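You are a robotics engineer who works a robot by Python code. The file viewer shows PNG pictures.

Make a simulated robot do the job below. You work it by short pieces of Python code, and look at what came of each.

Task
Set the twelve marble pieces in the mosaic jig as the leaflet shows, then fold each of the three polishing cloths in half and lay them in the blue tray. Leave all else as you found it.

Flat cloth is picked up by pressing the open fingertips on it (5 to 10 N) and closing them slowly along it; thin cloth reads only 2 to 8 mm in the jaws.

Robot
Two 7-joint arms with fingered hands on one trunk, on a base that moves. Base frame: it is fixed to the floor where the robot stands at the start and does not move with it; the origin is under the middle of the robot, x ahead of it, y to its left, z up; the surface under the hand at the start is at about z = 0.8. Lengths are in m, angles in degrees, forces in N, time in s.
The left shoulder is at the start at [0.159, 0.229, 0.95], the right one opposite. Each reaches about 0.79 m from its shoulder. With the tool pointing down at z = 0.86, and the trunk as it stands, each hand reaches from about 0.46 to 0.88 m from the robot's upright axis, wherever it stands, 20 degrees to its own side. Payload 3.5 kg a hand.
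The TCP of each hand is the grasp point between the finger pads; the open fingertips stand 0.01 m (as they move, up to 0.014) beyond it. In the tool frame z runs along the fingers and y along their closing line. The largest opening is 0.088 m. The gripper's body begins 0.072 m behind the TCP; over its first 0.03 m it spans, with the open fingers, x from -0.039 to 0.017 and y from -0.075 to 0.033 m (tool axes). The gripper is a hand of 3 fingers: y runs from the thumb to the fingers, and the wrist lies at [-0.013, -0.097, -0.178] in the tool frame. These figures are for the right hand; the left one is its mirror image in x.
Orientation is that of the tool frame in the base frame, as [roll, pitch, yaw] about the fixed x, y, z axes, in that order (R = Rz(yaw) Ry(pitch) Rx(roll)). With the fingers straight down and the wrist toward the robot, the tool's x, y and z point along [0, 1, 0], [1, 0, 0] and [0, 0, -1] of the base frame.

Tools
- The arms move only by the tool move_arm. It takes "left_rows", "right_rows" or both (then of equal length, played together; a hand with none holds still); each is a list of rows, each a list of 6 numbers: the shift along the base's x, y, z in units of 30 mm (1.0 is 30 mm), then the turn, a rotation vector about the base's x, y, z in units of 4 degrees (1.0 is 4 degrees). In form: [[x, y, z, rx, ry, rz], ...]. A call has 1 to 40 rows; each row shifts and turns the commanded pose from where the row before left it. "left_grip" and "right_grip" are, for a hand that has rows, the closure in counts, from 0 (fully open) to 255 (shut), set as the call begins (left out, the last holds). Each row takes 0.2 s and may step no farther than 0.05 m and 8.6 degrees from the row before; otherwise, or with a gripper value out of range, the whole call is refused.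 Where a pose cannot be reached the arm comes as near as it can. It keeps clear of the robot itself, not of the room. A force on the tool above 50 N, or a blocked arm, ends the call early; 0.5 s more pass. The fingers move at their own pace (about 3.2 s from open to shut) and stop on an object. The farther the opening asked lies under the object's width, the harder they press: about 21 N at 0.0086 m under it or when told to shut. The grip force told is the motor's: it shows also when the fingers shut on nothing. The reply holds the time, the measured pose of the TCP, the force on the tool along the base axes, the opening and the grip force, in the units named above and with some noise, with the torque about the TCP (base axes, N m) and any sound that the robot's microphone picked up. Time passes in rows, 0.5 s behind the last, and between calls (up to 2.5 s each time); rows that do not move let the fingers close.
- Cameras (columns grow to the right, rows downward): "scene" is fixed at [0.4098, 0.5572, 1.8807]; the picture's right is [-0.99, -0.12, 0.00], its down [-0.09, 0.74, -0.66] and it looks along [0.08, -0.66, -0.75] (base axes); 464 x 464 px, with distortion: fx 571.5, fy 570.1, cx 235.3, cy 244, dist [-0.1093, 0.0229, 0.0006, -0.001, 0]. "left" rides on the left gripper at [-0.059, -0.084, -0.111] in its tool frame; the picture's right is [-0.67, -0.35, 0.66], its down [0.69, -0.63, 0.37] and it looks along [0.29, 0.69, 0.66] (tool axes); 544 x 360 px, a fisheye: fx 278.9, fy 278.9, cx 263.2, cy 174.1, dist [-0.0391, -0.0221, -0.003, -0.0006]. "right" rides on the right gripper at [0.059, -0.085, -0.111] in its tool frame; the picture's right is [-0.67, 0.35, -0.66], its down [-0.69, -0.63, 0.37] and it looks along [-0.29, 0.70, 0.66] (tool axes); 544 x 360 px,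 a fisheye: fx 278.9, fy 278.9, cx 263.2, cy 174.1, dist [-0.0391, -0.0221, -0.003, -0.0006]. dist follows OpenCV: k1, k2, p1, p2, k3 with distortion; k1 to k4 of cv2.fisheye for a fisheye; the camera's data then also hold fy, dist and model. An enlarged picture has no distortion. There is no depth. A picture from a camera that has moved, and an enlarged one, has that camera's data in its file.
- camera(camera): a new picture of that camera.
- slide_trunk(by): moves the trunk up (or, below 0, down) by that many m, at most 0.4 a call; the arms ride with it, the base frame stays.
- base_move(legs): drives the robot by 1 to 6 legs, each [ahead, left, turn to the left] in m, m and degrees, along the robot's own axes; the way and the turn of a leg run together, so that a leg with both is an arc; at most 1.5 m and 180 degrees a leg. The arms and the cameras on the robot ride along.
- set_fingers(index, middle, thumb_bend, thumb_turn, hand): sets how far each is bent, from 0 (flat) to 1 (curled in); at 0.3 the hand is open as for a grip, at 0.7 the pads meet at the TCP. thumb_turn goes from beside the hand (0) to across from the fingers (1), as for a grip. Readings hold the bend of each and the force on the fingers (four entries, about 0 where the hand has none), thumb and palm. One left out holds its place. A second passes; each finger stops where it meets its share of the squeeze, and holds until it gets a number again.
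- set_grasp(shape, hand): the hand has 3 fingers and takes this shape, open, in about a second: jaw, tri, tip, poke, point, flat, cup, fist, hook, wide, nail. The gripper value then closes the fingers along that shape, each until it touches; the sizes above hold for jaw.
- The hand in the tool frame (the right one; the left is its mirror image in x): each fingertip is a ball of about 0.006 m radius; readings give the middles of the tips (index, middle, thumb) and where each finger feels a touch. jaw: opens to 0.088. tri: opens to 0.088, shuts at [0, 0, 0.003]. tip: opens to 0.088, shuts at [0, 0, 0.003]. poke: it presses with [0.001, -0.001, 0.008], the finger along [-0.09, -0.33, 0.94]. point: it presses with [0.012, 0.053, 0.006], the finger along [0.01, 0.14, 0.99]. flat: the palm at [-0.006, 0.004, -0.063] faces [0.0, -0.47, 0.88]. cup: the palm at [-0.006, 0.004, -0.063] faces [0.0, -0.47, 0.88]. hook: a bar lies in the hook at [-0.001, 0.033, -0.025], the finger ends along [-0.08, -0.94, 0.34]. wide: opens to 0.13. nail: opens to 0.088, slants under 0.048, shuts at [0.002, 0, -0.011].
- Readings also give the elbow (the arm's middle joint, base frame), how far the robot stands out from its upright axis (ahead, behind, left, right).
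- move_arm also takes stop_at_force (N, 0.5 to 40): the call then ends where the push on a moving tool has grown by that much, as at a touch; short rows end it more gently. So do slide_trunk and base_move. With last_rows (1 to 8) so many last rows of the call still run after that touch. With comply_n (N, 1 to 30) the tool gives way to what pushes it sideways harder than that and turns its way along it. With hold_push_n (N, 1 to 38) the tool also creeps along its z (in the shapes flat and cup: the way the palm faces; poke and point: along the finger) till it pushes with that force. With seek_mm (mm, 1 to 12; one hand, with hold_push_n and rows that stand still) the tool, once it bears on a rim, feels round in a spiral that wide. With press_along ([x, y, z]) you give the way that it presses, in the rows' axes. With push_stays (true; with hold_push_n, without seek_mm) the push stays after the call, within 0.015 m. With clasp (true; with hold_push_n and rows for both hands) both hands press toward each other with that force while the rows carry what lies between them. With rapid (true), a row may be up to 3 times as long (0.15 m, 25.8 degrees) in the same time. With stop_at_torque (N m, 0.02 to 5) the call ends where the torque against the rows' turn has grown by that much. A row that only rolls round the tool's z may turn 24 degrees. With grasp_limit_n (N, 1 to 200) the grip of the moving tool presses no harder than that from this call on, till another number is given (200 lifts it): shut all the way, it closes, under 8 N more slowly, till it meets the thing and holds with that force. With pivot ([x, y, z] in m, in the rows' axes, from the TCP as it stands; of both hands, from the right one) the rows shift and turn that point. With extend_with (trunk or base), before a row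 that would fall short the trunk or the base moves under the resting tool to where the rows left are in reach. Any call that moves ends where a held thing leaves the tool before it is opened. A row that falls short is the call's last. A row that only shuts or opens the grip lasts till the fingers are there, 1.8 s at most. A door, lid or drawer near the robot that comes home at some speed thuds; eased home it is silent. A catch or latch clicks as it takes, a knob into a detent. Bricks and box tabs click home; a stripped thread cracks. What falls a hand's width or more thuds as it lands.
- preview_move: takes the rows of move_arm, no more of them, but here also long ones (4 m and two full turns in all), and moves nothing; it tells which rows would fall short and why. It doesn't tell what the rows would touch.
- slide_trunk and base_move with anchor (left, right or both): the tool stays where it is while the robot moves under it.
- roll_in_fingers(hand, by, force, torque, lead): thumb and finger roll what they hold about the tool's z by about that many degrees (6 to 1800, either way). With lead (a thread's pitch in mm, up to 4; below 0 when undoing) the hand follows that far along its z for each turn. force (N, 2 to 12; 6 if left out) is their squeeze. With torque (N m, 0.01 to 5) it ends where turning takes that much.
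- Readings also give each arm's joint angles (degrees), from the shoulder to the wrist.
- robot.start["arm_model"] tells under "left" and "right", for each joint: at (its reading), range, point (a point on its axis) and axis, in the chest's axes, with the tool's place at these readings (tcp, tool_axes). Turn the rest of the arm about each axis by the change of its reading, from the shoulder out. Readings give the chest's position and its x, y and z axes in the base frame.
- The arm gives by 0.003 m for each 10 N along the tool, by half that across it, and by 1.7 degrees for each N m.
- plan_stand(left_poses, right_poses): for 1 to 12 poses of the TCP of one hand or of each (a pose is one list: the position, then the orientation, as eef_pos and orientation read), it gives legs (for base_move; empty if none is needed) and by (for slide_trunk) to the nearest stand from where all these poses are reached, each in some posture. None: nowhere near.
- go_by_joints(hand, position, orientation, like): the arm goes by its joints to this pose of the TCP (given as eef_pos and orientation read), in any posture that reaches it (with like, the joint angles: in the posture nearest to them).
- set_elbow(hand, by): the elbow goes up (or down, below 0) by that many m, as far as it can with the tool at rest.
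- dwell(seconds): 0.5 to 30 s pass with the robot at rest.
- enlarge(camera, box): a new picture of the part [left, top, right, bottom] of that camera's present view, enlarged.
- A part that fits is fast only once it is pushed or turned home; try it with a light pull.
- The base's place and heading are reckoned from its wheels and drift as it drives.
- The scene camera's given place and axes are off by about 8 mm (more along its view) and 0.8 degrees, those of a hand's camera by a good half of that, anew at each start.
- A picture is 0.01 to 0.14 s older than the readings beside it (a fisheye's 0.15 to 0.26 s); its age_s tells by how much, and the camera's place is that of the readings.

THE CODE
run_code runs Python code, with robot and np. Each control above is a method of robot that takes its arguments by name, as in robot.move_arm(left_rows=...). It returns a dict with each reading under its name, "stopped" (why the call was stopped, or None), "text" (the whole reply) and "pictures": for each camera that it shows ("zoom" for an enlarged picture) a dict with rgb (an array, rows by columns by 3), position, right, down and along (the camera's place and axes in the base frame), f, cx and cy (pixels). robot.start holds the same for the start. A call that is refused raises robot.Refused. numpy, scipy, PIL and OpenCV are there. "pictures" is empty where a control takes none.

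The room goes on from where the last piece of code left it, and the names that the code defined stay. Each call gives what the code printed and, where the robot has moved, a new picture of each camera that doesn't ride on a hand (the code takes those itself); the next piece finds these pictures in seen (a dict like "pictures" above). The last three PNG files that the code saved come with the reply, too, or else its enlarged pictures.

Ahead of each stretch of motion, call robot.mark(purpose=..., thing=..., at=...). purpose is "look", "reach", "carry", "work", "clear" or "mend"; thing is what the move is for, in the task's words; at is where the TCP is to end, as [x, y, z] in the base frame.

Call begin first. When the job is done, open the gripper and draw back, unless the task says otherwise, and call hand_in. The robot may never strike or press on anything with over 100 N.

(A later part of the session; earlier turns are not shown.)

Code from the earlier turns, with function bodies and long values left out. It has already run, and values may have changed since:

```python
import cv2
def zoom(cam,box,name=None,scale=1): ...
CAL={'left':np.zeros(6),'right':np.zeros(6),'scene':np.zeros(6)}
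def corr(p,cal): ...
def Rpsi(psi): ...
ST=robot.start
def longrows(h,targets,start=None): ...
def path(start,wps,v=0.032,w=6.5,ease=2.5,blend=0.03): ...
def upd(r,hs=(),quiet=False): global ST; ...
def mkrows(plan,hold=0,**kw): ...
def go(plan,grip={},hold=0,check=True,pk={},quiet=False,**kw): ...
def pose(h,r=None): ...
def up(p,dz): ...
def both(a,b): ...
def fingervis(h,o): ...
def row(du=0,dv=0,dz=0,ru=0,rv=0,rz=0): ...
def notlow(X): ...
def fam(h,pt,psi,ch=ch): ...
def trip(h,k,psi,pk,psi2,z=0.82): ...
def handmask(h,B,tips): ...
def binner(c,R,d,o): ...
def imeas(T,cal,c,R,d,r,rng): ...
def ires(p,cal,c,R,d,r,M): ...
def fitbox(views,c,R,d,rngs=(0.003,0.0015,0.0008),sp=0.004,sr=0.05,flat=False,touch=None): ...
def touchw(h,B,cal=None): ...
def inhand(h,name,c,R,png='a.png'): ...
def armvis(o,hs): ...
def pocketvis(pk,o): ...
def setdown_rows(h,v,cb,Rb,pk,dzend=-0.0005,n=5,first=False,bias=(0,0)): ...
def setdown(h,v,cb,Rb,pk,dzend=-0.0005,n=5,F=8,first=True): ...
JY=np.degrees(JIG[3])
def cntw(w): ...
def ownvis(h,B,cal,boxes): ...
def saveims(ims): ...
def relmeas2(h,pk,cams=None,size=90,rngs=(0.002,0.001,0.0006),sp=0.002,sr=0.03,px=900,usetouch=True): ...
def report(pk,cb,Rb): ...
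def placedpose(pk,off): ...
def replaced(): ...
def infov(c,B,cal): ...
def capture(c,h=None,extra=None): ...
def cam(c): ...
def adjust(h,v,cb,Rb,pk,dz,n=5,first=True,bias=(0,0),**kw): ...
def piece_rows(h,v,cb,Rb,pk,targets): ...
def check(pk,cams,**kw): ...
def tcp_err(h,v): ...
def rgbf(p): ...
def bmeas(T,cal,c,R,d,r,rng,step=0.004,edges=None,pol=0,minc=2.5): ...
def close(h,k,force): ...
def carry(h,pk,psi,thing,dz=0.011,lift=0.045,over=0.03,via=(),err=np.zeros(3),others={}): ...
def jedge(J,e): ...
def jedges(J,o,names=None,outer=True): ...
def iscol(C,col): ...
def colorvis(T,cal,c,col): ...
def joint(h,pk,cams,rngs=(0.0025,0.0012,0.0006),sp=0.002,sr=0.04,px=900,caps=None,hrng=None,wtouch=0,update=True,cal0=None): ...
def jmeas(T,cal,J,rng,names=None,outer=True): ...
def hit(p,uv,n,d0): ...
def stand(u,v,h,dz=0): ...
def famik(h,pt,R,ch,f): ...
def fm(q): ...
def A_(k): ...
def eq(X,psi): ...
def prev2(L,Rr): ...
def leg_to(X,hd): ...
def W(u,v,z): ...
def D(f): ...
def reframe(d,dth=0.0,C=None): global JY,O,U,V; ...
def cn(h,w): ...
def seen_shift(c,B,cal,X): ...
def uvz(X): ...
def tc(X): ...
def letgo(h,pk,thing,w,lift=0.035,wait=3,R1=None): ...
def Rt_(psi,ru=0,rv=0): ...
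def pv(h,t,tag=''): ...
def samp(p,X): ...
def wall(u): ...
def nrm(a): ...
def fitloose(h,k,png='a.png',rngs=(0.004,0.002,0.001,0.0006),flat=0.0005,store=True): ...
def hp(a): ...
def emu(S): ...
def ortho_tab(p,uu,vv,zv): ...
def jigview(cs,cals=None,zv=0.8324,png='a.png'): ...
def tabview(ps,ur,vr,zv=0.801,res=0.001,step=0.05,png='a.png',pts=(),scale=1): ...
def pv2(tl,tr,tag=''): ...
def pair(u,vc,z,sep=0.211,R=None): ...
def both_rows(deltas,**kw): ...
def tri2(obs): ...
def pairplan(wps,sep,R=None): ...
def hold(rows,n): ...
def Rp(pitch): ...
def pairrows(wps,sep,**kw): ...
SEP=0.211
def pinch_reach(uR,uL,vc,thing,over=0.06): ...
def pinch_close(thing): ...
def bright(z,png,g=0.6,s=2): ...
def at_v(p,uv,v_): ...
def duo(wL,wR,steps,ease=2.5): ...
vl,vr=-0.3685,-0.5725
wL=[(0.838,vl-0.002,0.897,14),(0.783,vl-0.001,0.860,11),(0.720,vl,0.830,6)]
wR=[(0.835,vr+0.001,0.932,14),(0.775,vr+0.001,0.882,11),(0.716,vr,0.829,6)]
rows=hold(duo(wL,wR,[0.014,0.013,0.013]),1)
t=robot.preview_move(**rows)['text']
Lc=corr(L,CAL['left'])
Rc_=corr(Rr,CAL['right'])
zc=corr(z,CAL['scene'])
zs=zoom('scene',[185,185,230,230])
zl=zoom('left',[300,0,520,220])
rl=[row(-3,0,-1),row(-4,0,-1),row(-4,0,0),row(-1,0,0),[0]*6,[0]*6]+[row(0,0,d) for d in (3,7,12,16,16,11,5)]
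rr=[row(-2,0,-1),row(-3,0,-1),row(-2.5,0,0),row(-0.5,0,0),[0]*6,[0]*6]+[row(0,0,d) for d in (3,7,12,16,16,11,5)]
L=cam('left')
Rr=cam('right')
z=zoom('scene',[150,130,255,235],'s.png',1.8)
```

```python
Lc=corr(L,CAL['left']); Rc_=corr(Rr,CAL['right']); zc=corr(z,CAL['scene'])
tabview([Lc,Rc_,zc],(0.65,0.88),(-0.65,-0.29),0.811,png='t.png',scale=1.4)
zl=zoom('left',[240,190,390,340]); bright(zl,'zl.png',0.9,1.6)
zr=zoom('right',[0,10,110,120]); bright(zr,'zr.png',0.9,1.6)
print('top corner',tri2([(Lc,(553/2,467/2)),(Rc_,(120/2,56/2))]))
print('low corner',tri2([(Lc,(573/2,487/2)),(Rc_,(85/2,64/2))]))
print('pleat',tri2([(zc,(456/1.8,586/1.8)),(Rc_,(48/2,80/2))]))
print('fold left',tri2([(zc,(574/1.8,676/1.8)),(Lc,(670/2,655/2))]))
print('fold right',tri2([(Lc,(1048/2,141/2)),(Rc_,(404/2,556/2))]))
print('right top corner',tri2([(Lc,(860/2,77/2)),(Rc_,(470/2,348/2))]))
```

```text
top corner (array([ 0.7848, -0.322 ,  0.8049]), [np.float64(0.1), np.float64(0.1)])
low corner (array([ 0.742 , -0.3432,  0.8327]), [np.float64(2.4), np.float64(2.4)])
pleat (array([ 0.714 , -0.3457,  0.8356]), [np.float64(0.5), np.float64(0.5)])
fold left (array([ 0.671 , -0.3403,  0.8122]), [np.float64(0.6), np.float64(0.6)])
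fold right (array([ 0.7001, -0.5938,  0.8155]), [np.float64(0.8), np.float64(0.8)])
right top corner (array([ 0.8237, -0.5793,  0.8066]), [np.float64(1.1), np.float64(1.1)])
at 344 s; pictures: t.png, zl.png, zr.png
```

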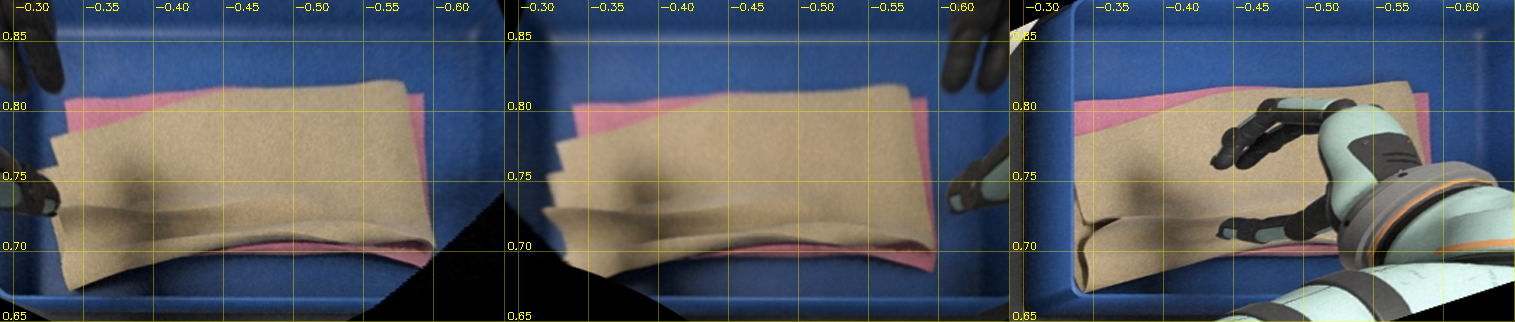

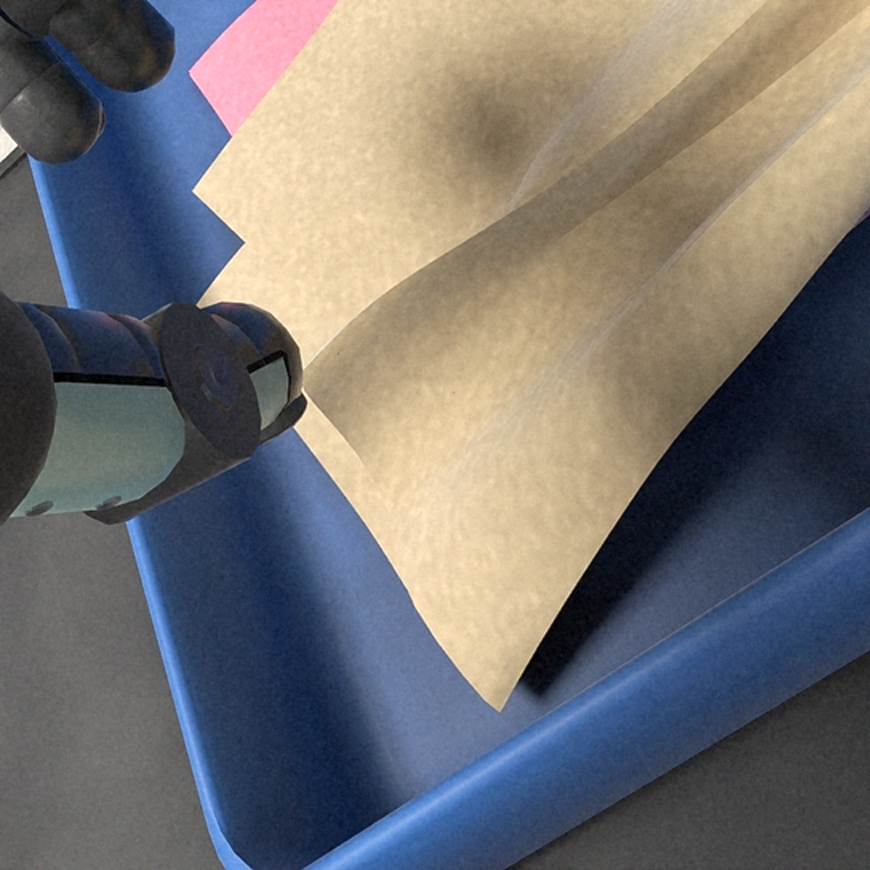

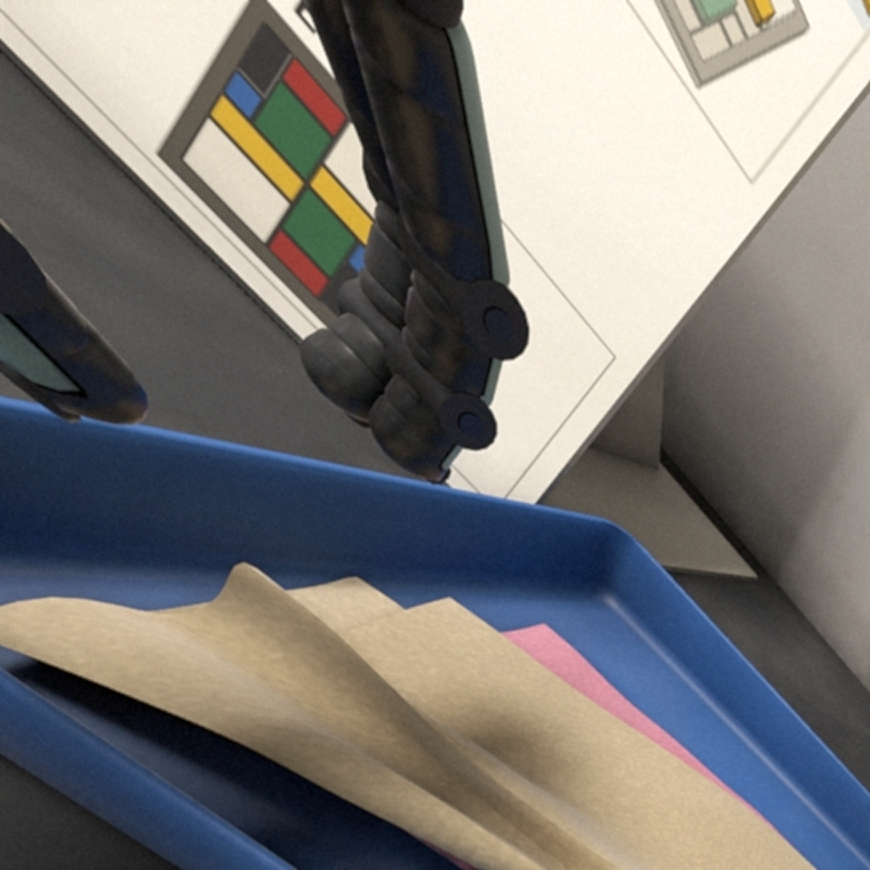

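```python
tabview([Lc,Rc_,zc],(0.63,0.89),(-0.65,-0.28),0.841,png='t.png',scale=1.4,step=0.02)
Rn=Rp(-22)
plan={'left':[(W(0.752,-0.362,0.855),Rn,0.018),(W(0.748,-0.360,0.829),Rn,0.012),(W(0.715,-0.360,0.830),Rn,0.009),(W(0.689,-0.360,0.829),Rn,0.008)]}
rows=mkrows(plan,1); print(len(rows['left_rows'])); print(robot.preview_move(**rows)['text'])
```

```text
17
every row is in reach
left fingertips at the last pose, as now bent (base frame): [[0.607, -0.513, 0.819], [0.61, -0.5, 0.819], [0.569, -0.5, 0.835]]
at 344 s; pictures: scene, t.png
```

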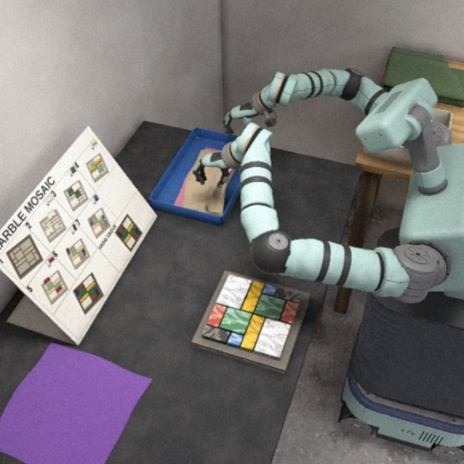

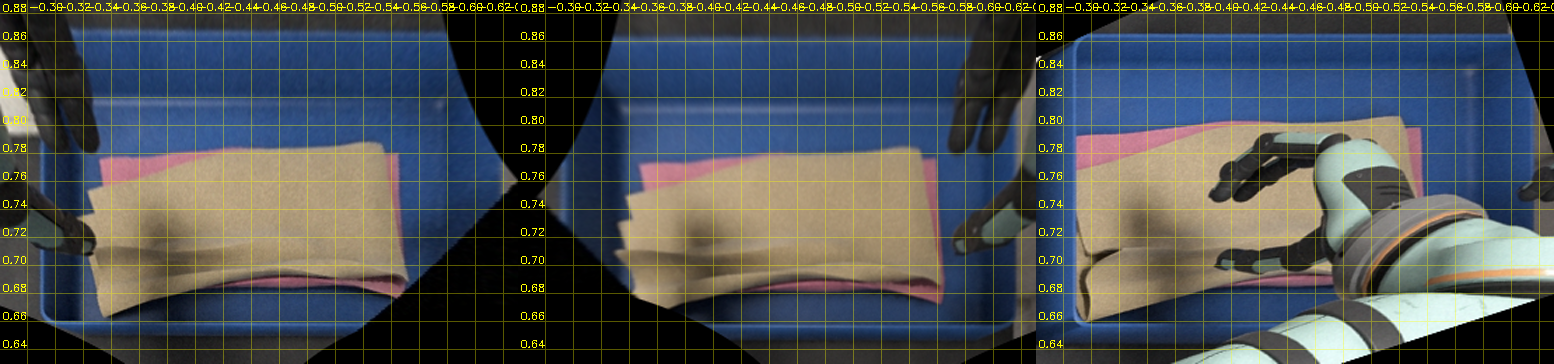

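```python
robot.mark(purpose='mend',thing='tan polishing cloth: smooth the pleat toward the fold',at=W(0.687,-0.36,0.828).tolist())
r=go({'left':[(W(0.746,-0.361,0.855),Rn,0.018),(W(0.744,-0.358,0.827),Rn,0.012)]},{'left':cn('left',0.004)})
print(tc(pose('left')[0]))
r=go({'left':[(W(0.712,-0.358,0.8265),Rn,0.008),(W(0.687,-0.358,0.828),Rn,0.008)]},stop_at_force=7)
print(tc(pose('left')[0]))
L=cam('left'); bright(L,'l.png',0.7,2)
zr=zoom('right',[0,10,110,120]); bright(zr,'zr.png',0.9,1.6)
zs=zoom('scene',[180,175,235,230]); bright(zs,'zs.png',0.7,1.6)
```

```text
t 346.7 stopped None chest [0.0259, -0.4462, 0.9346] [-0.041, 0.414]
  left [0.6447, -0.5147, 0.8275] [-157.8, -0.2, 77.4] F [1.4, 2.8, 1.2] w 0.0059 gf 0.0 ff [0.2, 0.1, 0.0, 0.0, 0.0, 0.0] 
    q [119.6, 32.6, -66.1, 46.4, 113.8, -109.6, 74.3] tips [[-0.004, 0.0084, 0.0029], [0.0092, 0.0088, 0.003], [-0.0005, -0.0082, 0.0012]]
   left joints allow a turn about the tool's z of : [50.0, -30.0]
[ 0.74472356 -0.35814617  0.82775203]
t 350.2 stopped None chest [0.0255, -0.4459, 0.9352] [-0.041, 0.414]
  left [0.5881, -0.5014, 0.8275] [-158.0, 0.2, 77.4] F [0.0, 1.4, 0.5] w 0.0059 gf 0.0 ff [0.0, 0.0, 0.0, 0.1, 0.1, 0.0] 
    q [118.0, 44.0, -69.1, 72.9, 118.8, -110.3, 90.2] tips [[-0.004, 0.0084, 0.0029], [0.0092, 0.0088, 0.003], [-0.0005, -0.0082, 0.0012]]
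   left joints allow a turn about the tool's z of : [90.0, -70.0]
[ 0.68654905 -0.35746104  0.82766086]
at 350 s; pictures: scene, l.png, zr.png, zs.png
```

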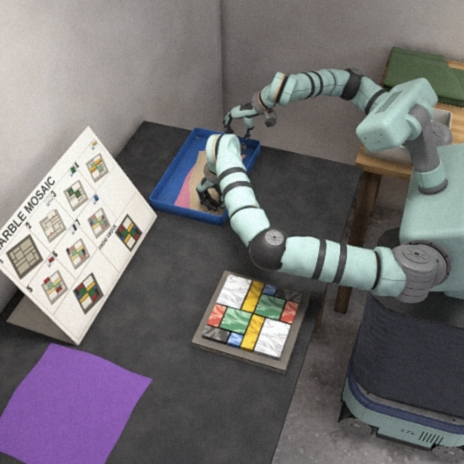

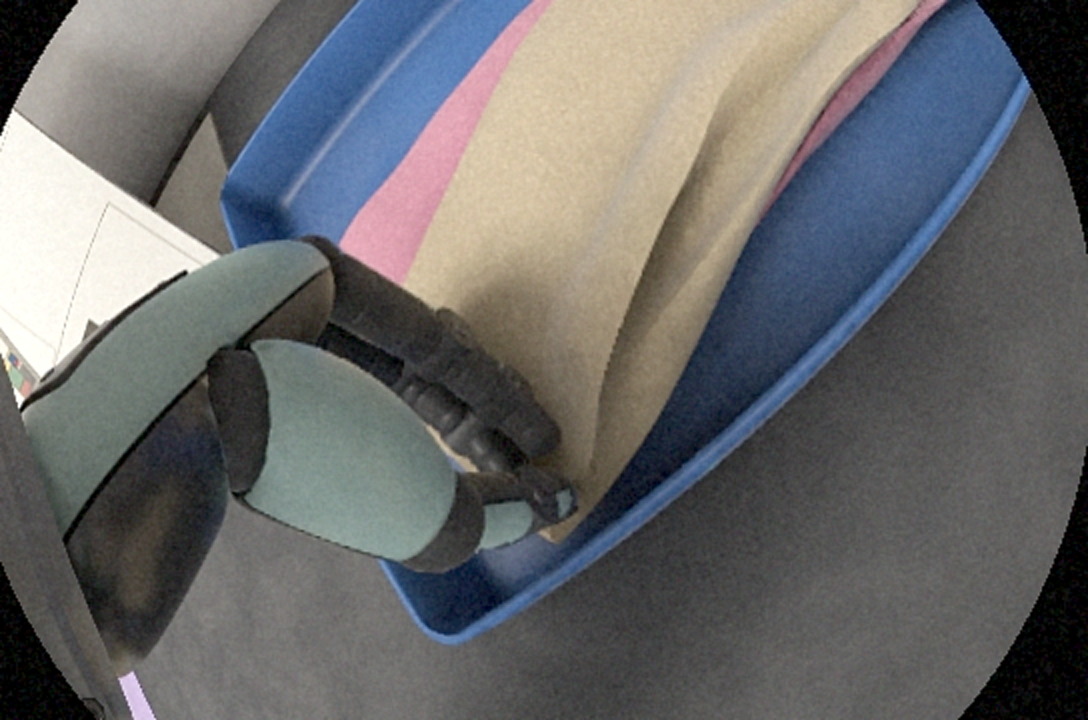

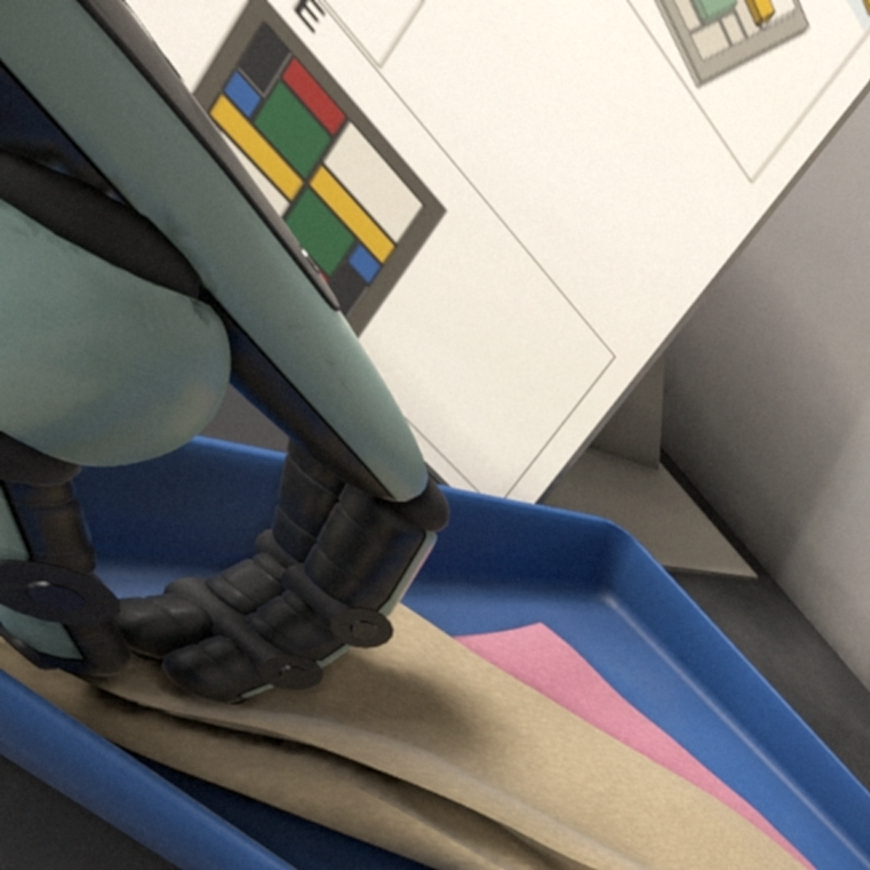

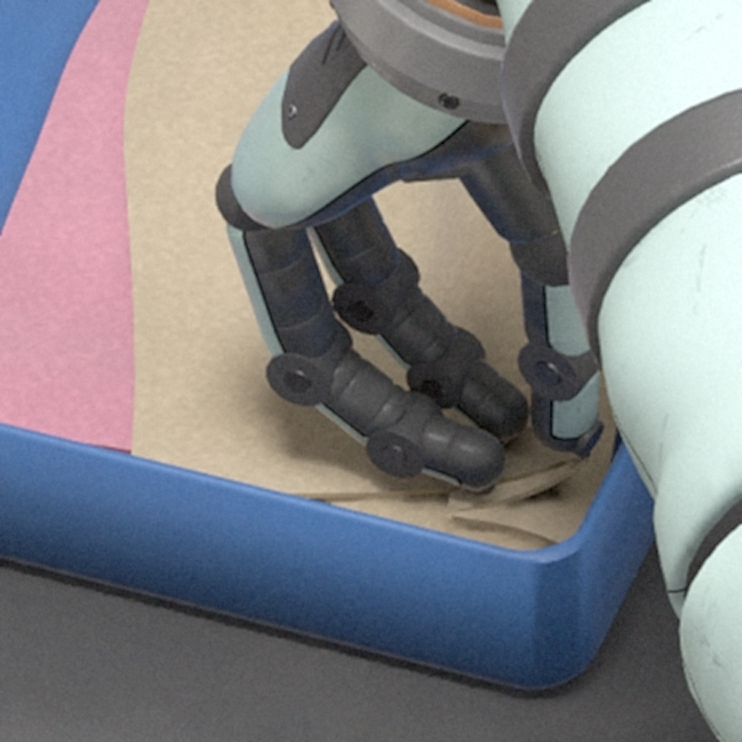

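```python
R0=Rpsi(JY); vb=-0.423
robot.mark(purpose='clear',thing='tan polishing cloth',at=W(0.705,vb+SEP/2,0.92).tolist())
r=upd(robot.move_arm(left_rows=[row(0.5,0,3),row(1,0,7),row(1.5,0,10)]),quiet=True) if False else None
rows=mkrows({'left':[(W(0.692,-0.356,0.868),Rp(-20),0.016),(W(0.705,vb+SEP/2,0.92),R0,0.022)],'right':[(W(0.705,vb-SEP/2,0.92),R0,0.008)]})
print(len(rows['left_rows']),robot.preview_move(**rows)['text'][:100])
r=upd(robot.move_arm(**rows,right_grip=cn('right',0.056)),['left','right'])
L=cam('left'); Rr=cam('right'); bright(L,'l.png',0.7,2)
z=zoom('scene',[150,130,255,235],'s.png',1.8)
Lc=corr(L,CAL['left']); Rc_=corr(Rr,CAL['right']); zc=corr(z,CAL['scene'])
tabview([Lc,Rc_,zc],(0.65,0.88),(-0.65,-0.29),0.811,png='t.png',scale=1.4)
```

```text
9 every row is in reach
left fingertips at the last pose, as now bent (base frame): [[0.621, -0.474, 0
t 352.2 stopped None chest [0.0256, -0.4455, 0.9352] [-0.041, 0.414]
  left [0.6149, -0.4662, 0.9197] [179.9, 0.0, 77.4] F [0.3, 1.0, -1.0] w 0.0059 gf 0.1 ff [0.0, 0.1, 0.1, 0.0, 0.1, 0.0] 
    q [121.8, 55.7, -64.8, 87.9, 104.1, -105.5, 91.8] tips [[-0.004, 0.0084, 0.0029], [0.0092, 0.0088, 0.003], [-0.0005, -0.0082, 0.0012]]
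  right [0.5682, -0.6726, 0.9202] [179.8, -0.3, 77.4] F [1.4, -1.9, -1.3] w 0.0542 gf 0.0 ff [0.0, 0.0, 0.1, 0.0, 0.0, 0.0] 
    q [117.3, 53.6, -57.2, 88.2, 102.8, -111.8, 94.1] tips [[0.0049, 0.0336, 0.0031], [-0.009, 0.0342, 0.0033], [0.0005, -0.0338, 0.0035]]
   left joints allow a turn about the tool's z of : [110.0, -80.0]
   right joints allow a turn about the tool's z of : [80.0, -110.0]
at 352 s; pictures: scene, l.png, s.png, t.png
```

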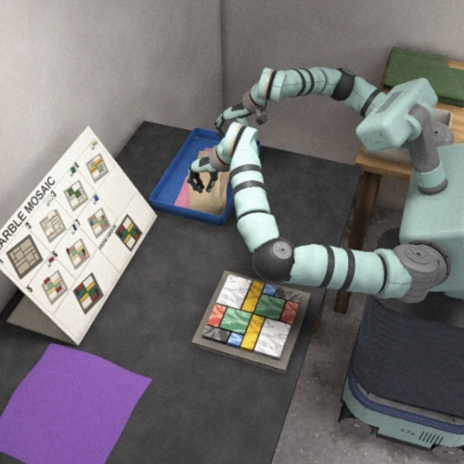

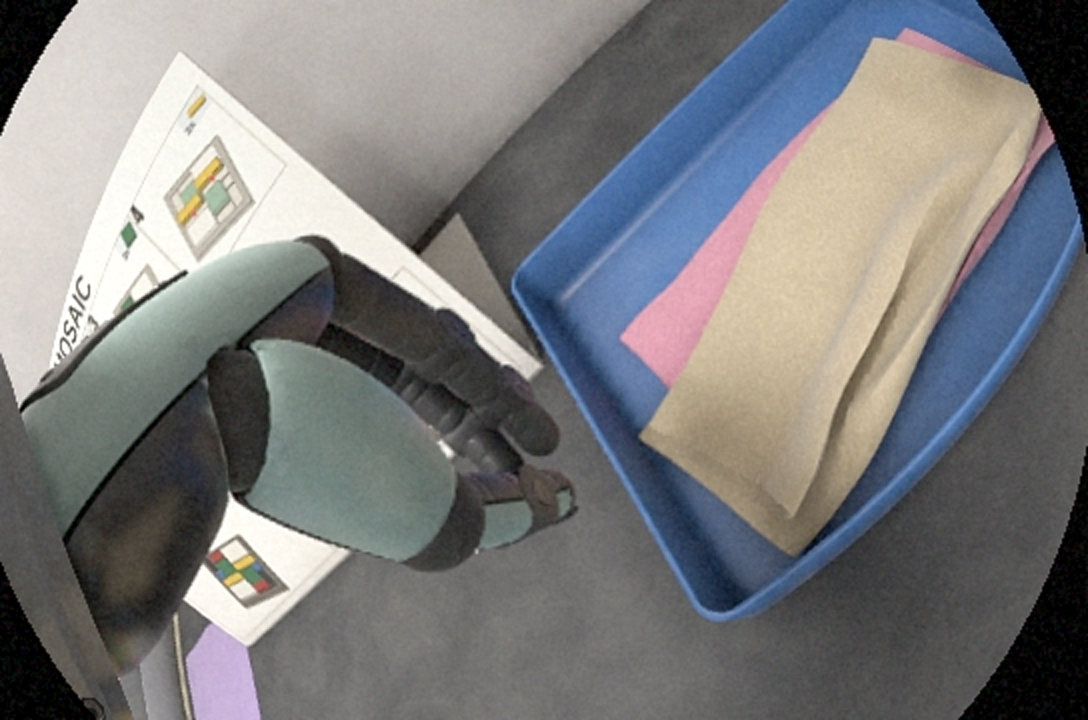

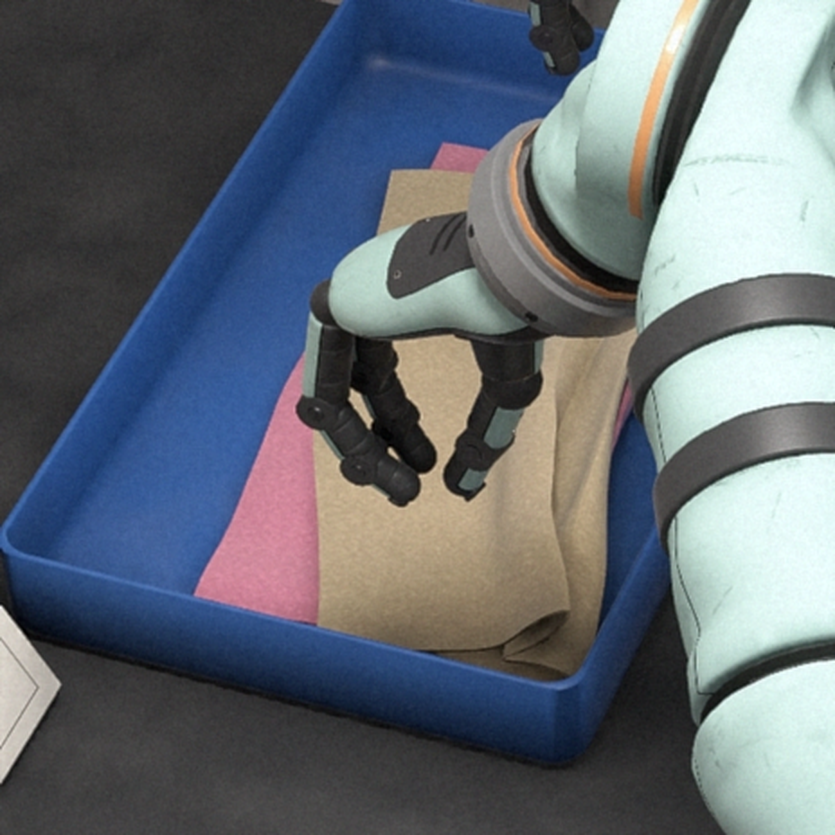

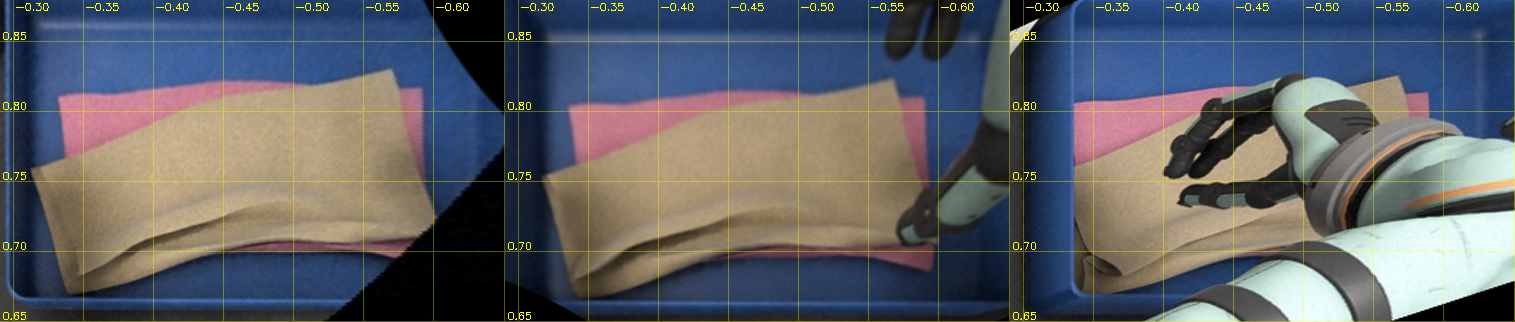

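```python
uu,vv=np.meshgrid(np.arange(0.88,0.65,-0.001),np.arange(-0.29,-0.65,-0.001),indexing='ij')
im=ortho_tab(Lc,uu,vv,0.811).astype(int)
m=((im[...,0]>im[...,2]+12)&(im[...,1]>im[...,2]+3)).astype(np.uint8)
m=cv2.morphologyEx(m,cv2.MORPH_CLOSE,np.ones((5,5),np.uint8))
cs,_=cv2.findContours(m,cv2.RETR_EXTERNAL,cv2.CHAIN_APPROX_NONE); c=max(cs,key=cv2.contourArea)
print('area',cv2.contourArea(c)/(249*265),'hull',cv2.contourArea(cv2.convexHull(c))/(249*265),cv2.minAreaRect(c))
zp=zoom('scene',[0,314,160,464]); zpc=corr(zp,CAL['scene'])
tabview([zpc],(0.6,0.96),(0.09,0.47),0.802,png='t.png',scale=2.2)
print(ST['robot x, y, heading'],tc(np.r_[ST['robot x, y, heading'][:2],0]),JY)
```

```text
area 0.4258770932787755 hull 0.46372660453133285 ((164.72796630859375, 129.140625), (121.92709350585938, 278.4220886230469), 80.73216247558594)
[-0.0782, -0.4206, -12.5] [ 0.01930859 -0.42282041  0.        ] -12.583442164068316
at 352 s; pictures: t.png
```

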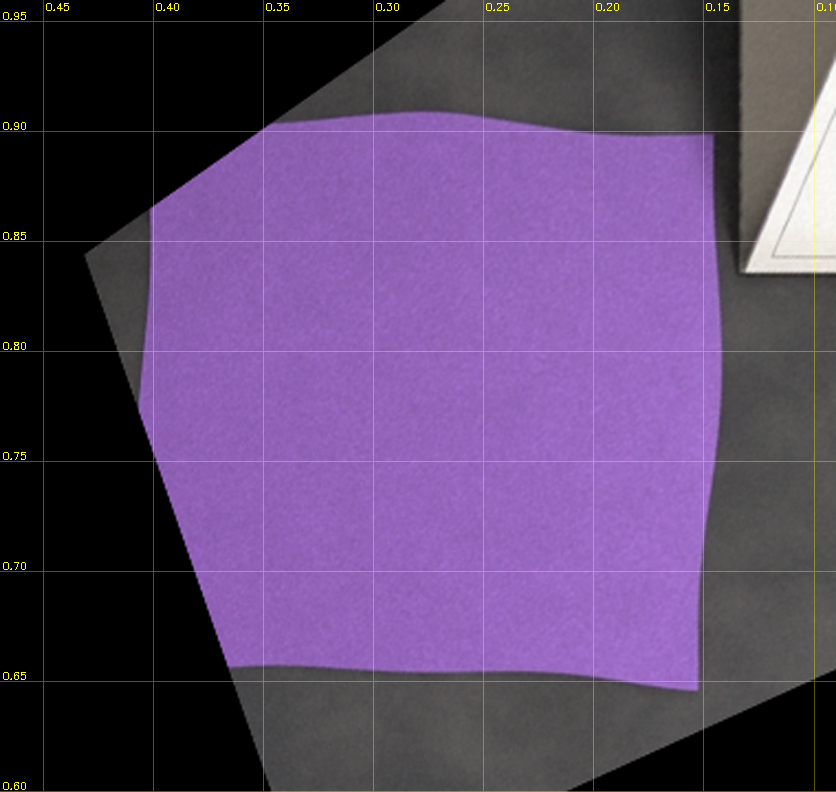

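```python
robot.mark(purpose='reach',thing='purple polishing cloth',at=W(0.777,0.178,0.81).tolist())
r=upd(robot.base_move(legs=[[0,0.70,0]]),['left','right'])
print(ST['robot x, y, heading'],tc(np.r_[ST['robot x, y, heading'][:2],0]))
print(tc(pose('left')[0]),tc(pose('right')[0]))
L=cam('left'); Rr=cam('right'); bright(L,'l.png',0.7,2); bright(Rr,'r.png',0.7,2)
Lc=corr(L,CAL['left']); Rc_=corr(Rr,CAL['right'])
tabview([Lc,Rc_],(0.6,0.96),(0.09,0.47),0.802,png='t.png',scale=1.8)
```

```text
t 356.1 stopped None chest [0.1805, 0.2504, 0.9352] [-0.041, 0.414]
  left [0.7697, 0.2275, 0.9201] [180.0, -0.1, 77.3] F [0.7, 1.1, -1.5] w 0.0059 gf 0.0 ff [0.0, 0.0, 0.1, 0.0, 0.0, 0.1] 
    q [121.9, 55.5, -64.9, 87.7, 104.3, -105.6, 91.8] tips [[-0.004, 0.0084, 0.0029], [0.0092, 0.0088, 0.003], [-0.0005, -0.0082, 0.0012]]
  right [0.7224, 0.0222, 0.9201] [179.8, -0.3, 77.2] F [1.3, 0.8, -0.9] w 0.0542 gf 0.1 ff [0.0, 0.0, 0.1, 0.1, 0.0, 0.0] 
    q [117.3, 53.6, -57.2, 88.3, 102.8, -111.8, 94.2] tips [[0.0049, 0.0336, 0.0031], [-0.009, 0.0342, 0.0033], [0.0005, -0.0338, 0.0035]]
[0.0738, 0.2724, -12.6] [0.0166797  0.28664847 0.        ]
[0.70506898 0.39332008 0.92026059] [0.70418649 0.18298108 0.91996026]
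at 356 s; pictures: scene, l.png, r.png, t.png
```

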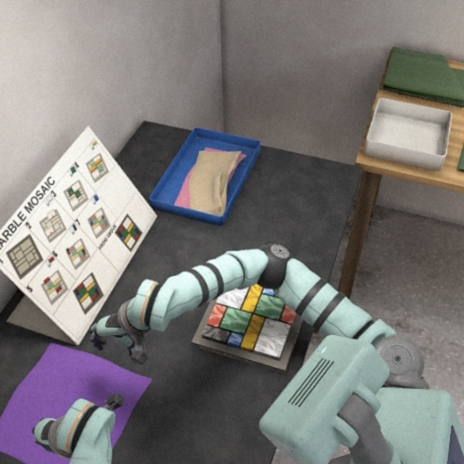

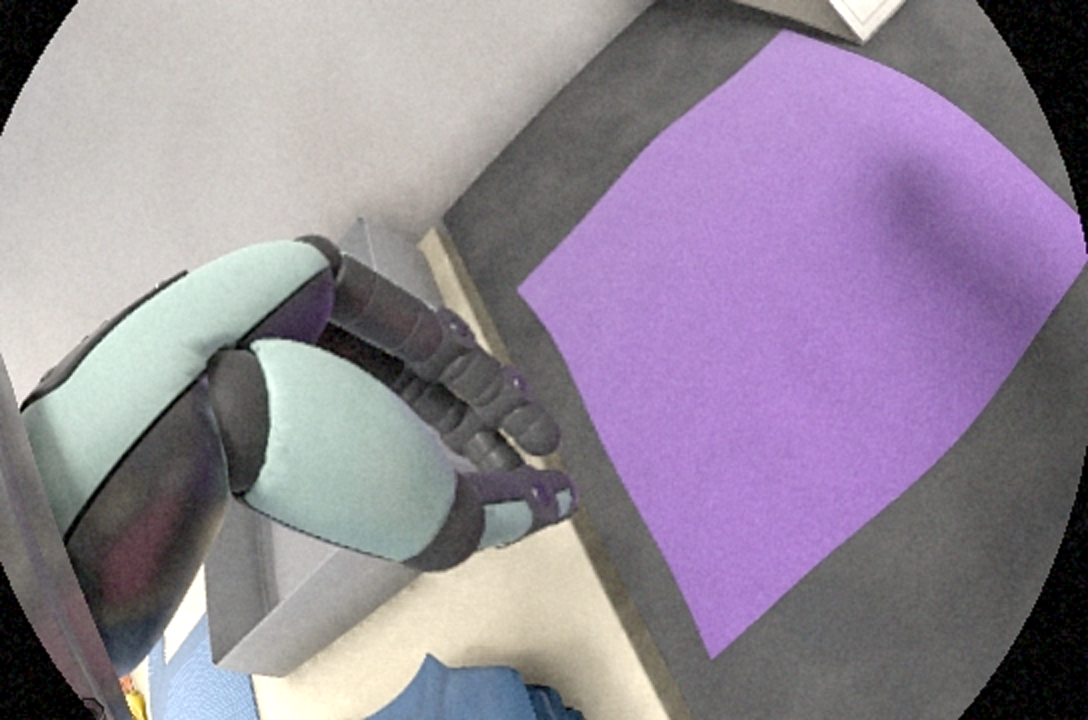

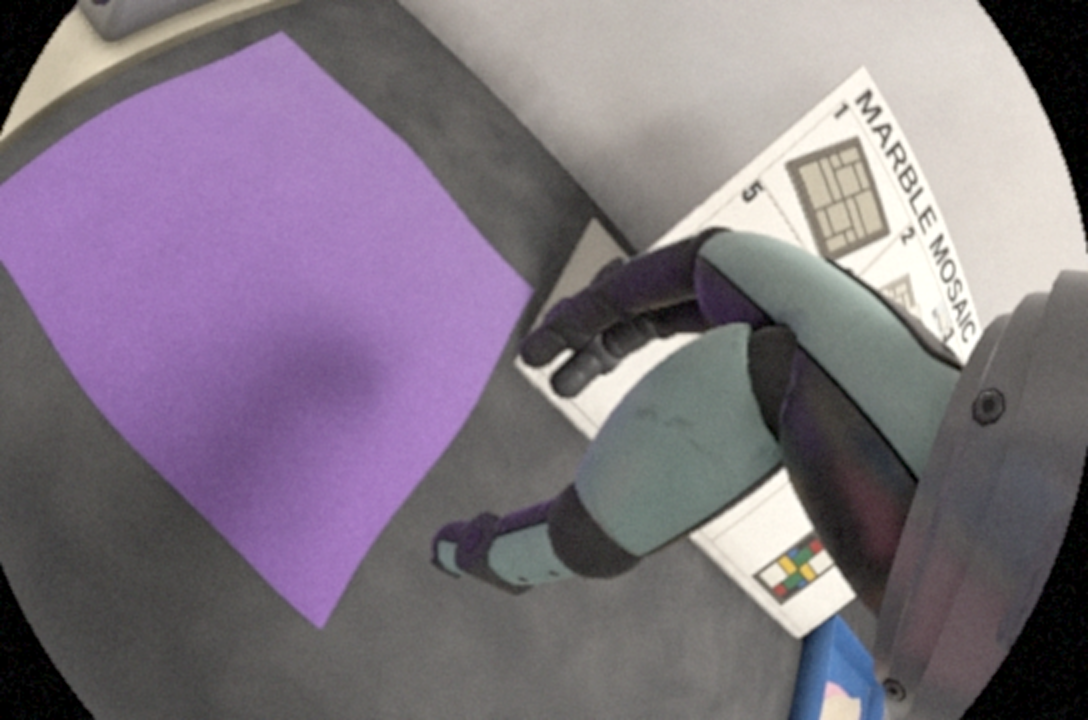

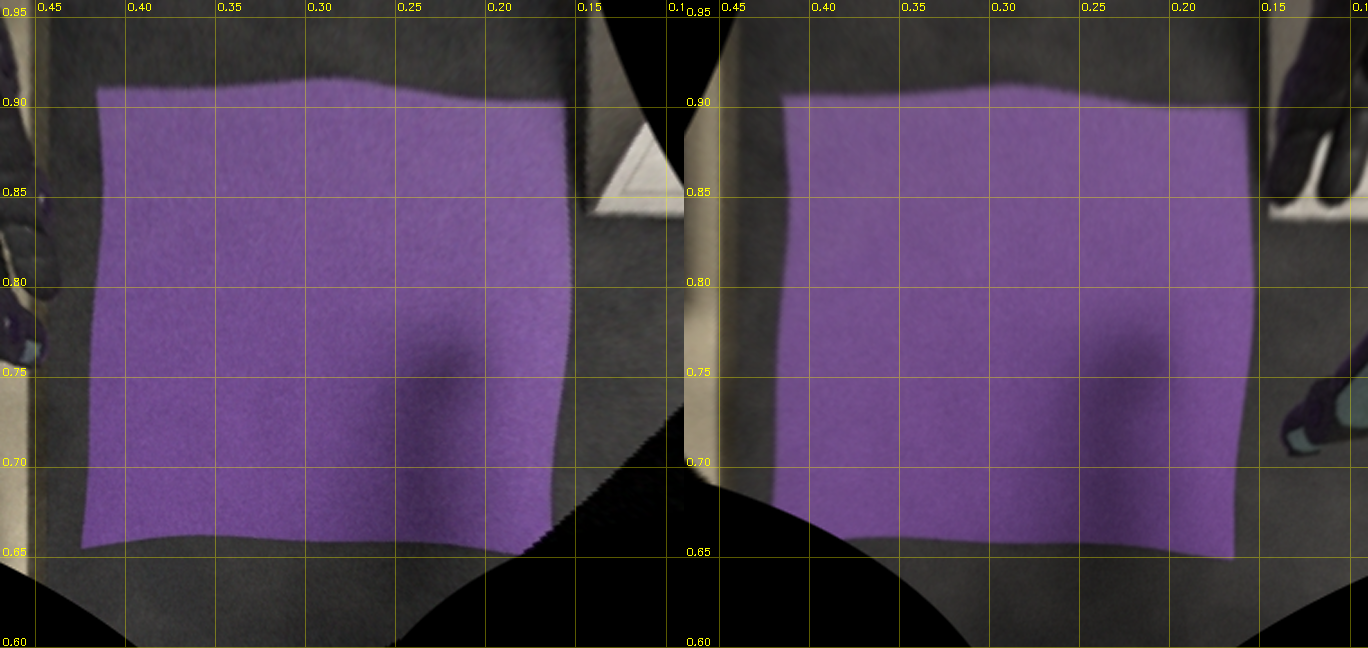

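```python
vc=0.286; PR,PL=W(0.777,vc-SEP/2,0.8150),W(0.7835,vc+SEP/2,0.8150); R=Rpsi(JY)
plan={'right':[(up(PR,0.05),R,0.022),(up(PR,0.02),R,0.016),(PR,R,0.012)],'left':[(up(PL,0.05),R,0.022),(up(PL,0.02),R,0.016),(PL,R,0.012)]}
robot.mark(purpose='reach',thing='purple polishing cloth',at=up(PR,-0.005).tolist())
r=go(plan,{'left':cn('left',0.056)},hold=1)
if r is not None and r['stopped'] is None:
    Z=[[0]*6]*6
    r=upd(robot.move_arm(left_rows=Z,right_rows=Z,hold_push_n=7),['left','right'])
    print(tc(pose('left')[0]),tc(pose('right')[0]))
L=cam('left'); Rr=cam('right'); bright(L,'l.png',0.7,2); bright(Rr,'r.png',0.7,2)
```

```text
t 358.7 stopped None chest [0.1811, 0.251, 0.9352] [-0.041, 0.414]
  right [0.7934, 0.0047, 0.8153] [179.9, 0.2, 77.3] F [1.1, 0.0, -0.6] w 0.0542 gf 0.1 ff [0.1, 0.1, 0.0, 0.1, 0.0, 0.1] 
    q [107.0, 44.7, -57.4, 72.8, 84.2, -94.8, 78.6] tips [[0.0049, 0.0336, 0.0031], [-0.009, 0.0342, 0.0033], [0.0005, -0.0338, 0.0035]]
  left [0.8459, 0.2094, 0.8148] [180.0, -0.1, 77.2] F [-0.1, 0.8, -1.2] w 0.0533 gf 0.1 ff [0.0, 0.0, 0.0, 0.0, 0.0, 0.1] 
    q [111.2, 45.1, -64.8, 70.0, 87.0, -89.1, 76.9] tips [[-0.0053, 0.034, 0.0027], [0.0089, 0.0328, 0.0027], [0.0002, -0.0338, 0.0021]]
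   left joints allow a turn about the tool's z of : [70.0, -60.0]
   right joints allow a turn about the tool's z of : [70.0, -70.0]
t 360.2 stopped None chest [0.1789, 0.2517, 0.9356] [-0.041, 0.414]
  left [0.8456, 0.2089, 0.8106] [179.6, -0.1, 77.3] F [1.8, 1.2, 7.4] w 0.0545 gf 0.0 ff [0.0, 0.1, 0.0, 0.1, 0.1, 0.1] 
    q [110.5, 44.8, -64.9, 69.9, 85.9, -88.2, 76.9] tips [[-0.0053, 0.034, 0.0027], [0.0089, 0.0328, 0.0027], [0.0002, -0.0338, 0.0021]]
  right [0.7927, 0.0051, 0.8102] [179.6, 0.2, 77.3] F [3.8, -2.5, 8.1] w 0.0554 gf 0.0 ff [0.1, 0.0, 0.0, 0.0, 0.0, 0.0] 
    q [106.3, 44.5, -57.6, 72.9, 83.2, -93.8, 78.4] tips [[0.0049, 0.0336, 0.0031], [-0.009, 0.0342, 0.0033], [0.0002, -0.0351, 0.0019]]
   left_mean force : [0.85, 0.48, 4.92]
   right_mean force : [2.74, -2.12, 4.9]
   left joints allow a turn about the tool's z of : [70.0, -60.0]
   right joints allow a turn about the tool's z of : [70.0, -70.0]
[0.7832018  0.39192353 0.81073181] [0.77668137 0.18163388 0.81002012]
at 360 s; pictures: scene, l.png, r.png
```

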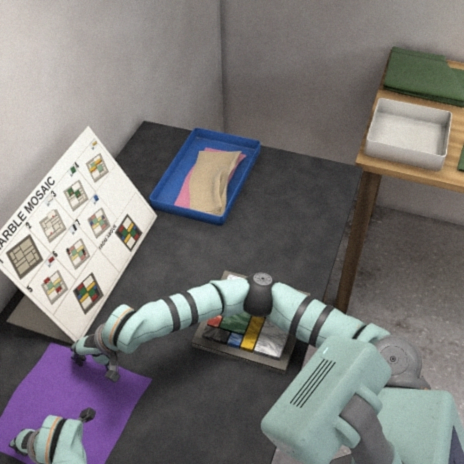

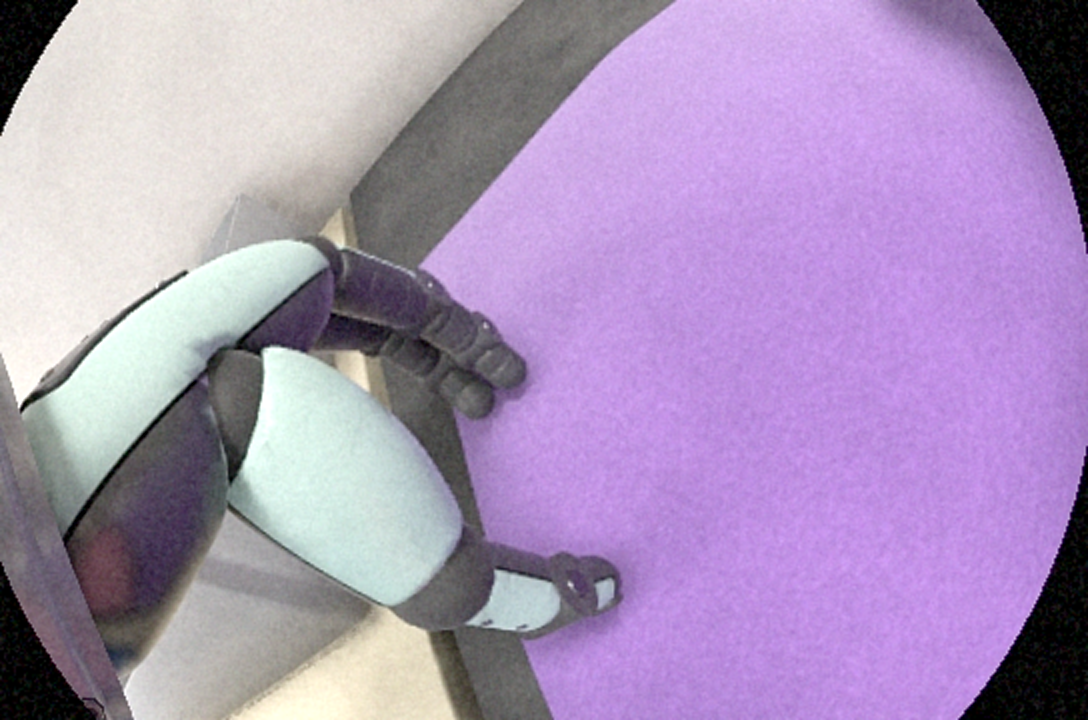

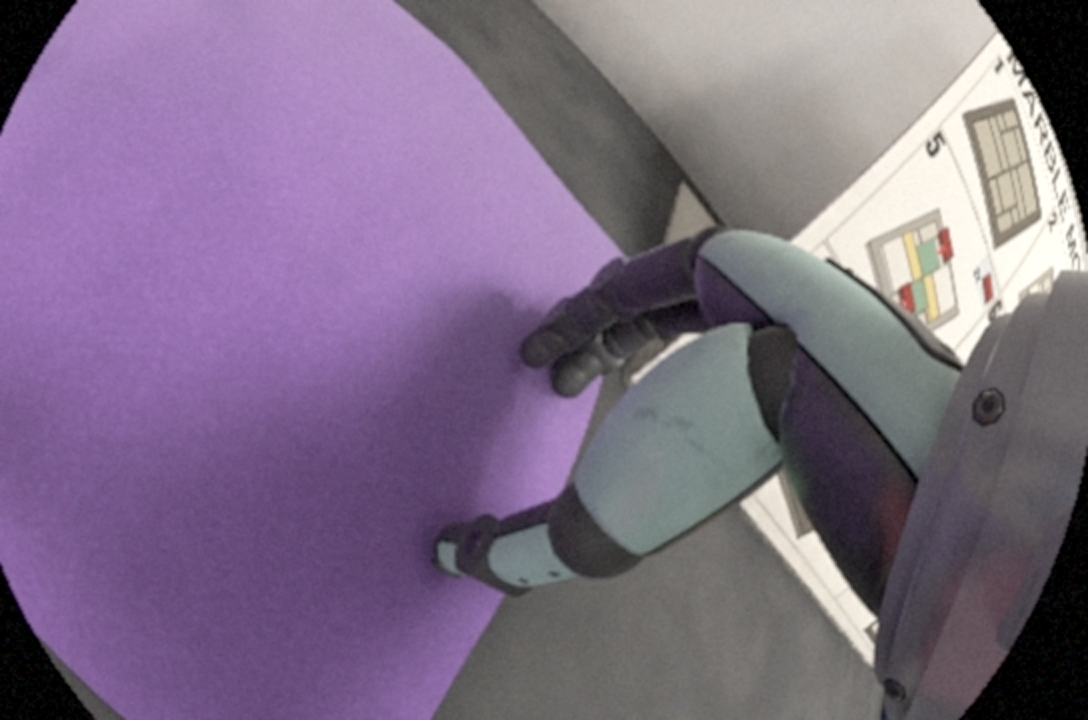

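```python
r=pinch_close('purple polishing cloth')
print(tc(pose('left')[0]),tc(pose('right')[0]))
L=cam('left'); Rr=cam('right'); bright(L,'l.png',0.7,2); bright(Rr,'r.png',0.7,2)
z=zoom('scene',[0,320,144,464],'s.png',1.8)
```

```text
t 363.6 stopped stopped in row 3 (left hand): the held thing left the tool; the commanded pose is now the measured one chest [0.1811, 0.2509, 0.9349] [-0.041, 0.414]
  left [0.8469, 0.2091, 0.8113] [179.5, -0.2, 77.2] F [0.4, -0.5, -1.1] w 0.0192 gf 0.1 ff [0.0, 0.0, 0.1, 0.0, 0.0, 0.0] 
    q [110.7, 45.1, -64.8, 70.3, 85.9, -88.5, 77.1] tips [[-0.0046, 0.0093, 0.0027], [0.0087, 0.033, 0.0026], [0.0002, -0.0086, 0.0019]]
  right [0.7929, 0.0045, 0.8105] [179.9, 0.2, 77.3] F [0.9, -0.3, -0.9] w 0.0132 gf 15.2 ff [0.0, 0.0, 0.0, 0.0, 0.0, 0.0] 
    q [106.5, 44.7, -57.5, 73.2, 83.7, -94.4, 78.7] tips [[0.0061, -0.0068, -0.0002], [-0.0083, 0.0212, 0.0015], [-0.0031, -0.0092, -0.0004]]
   left_mean force : [2.28, 0.08, 5.39]
   right_mean force : [0.95, -1.77, 6.77]
   left joints allow a turn about the tool's z of : [70.0, -60.0]
   right joints allow a turn about the tool's z of : [70.0, -80.0]
   stopped in row 3 (left hand) : the held thing left the tool; the commanded pose is now the measured one
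[0.78451408 0.39205155 0.81139239] [0.77680371 0.18113976 0.81051578]
at 364 s; pictures: scene, l.png, r.png, s.png
```

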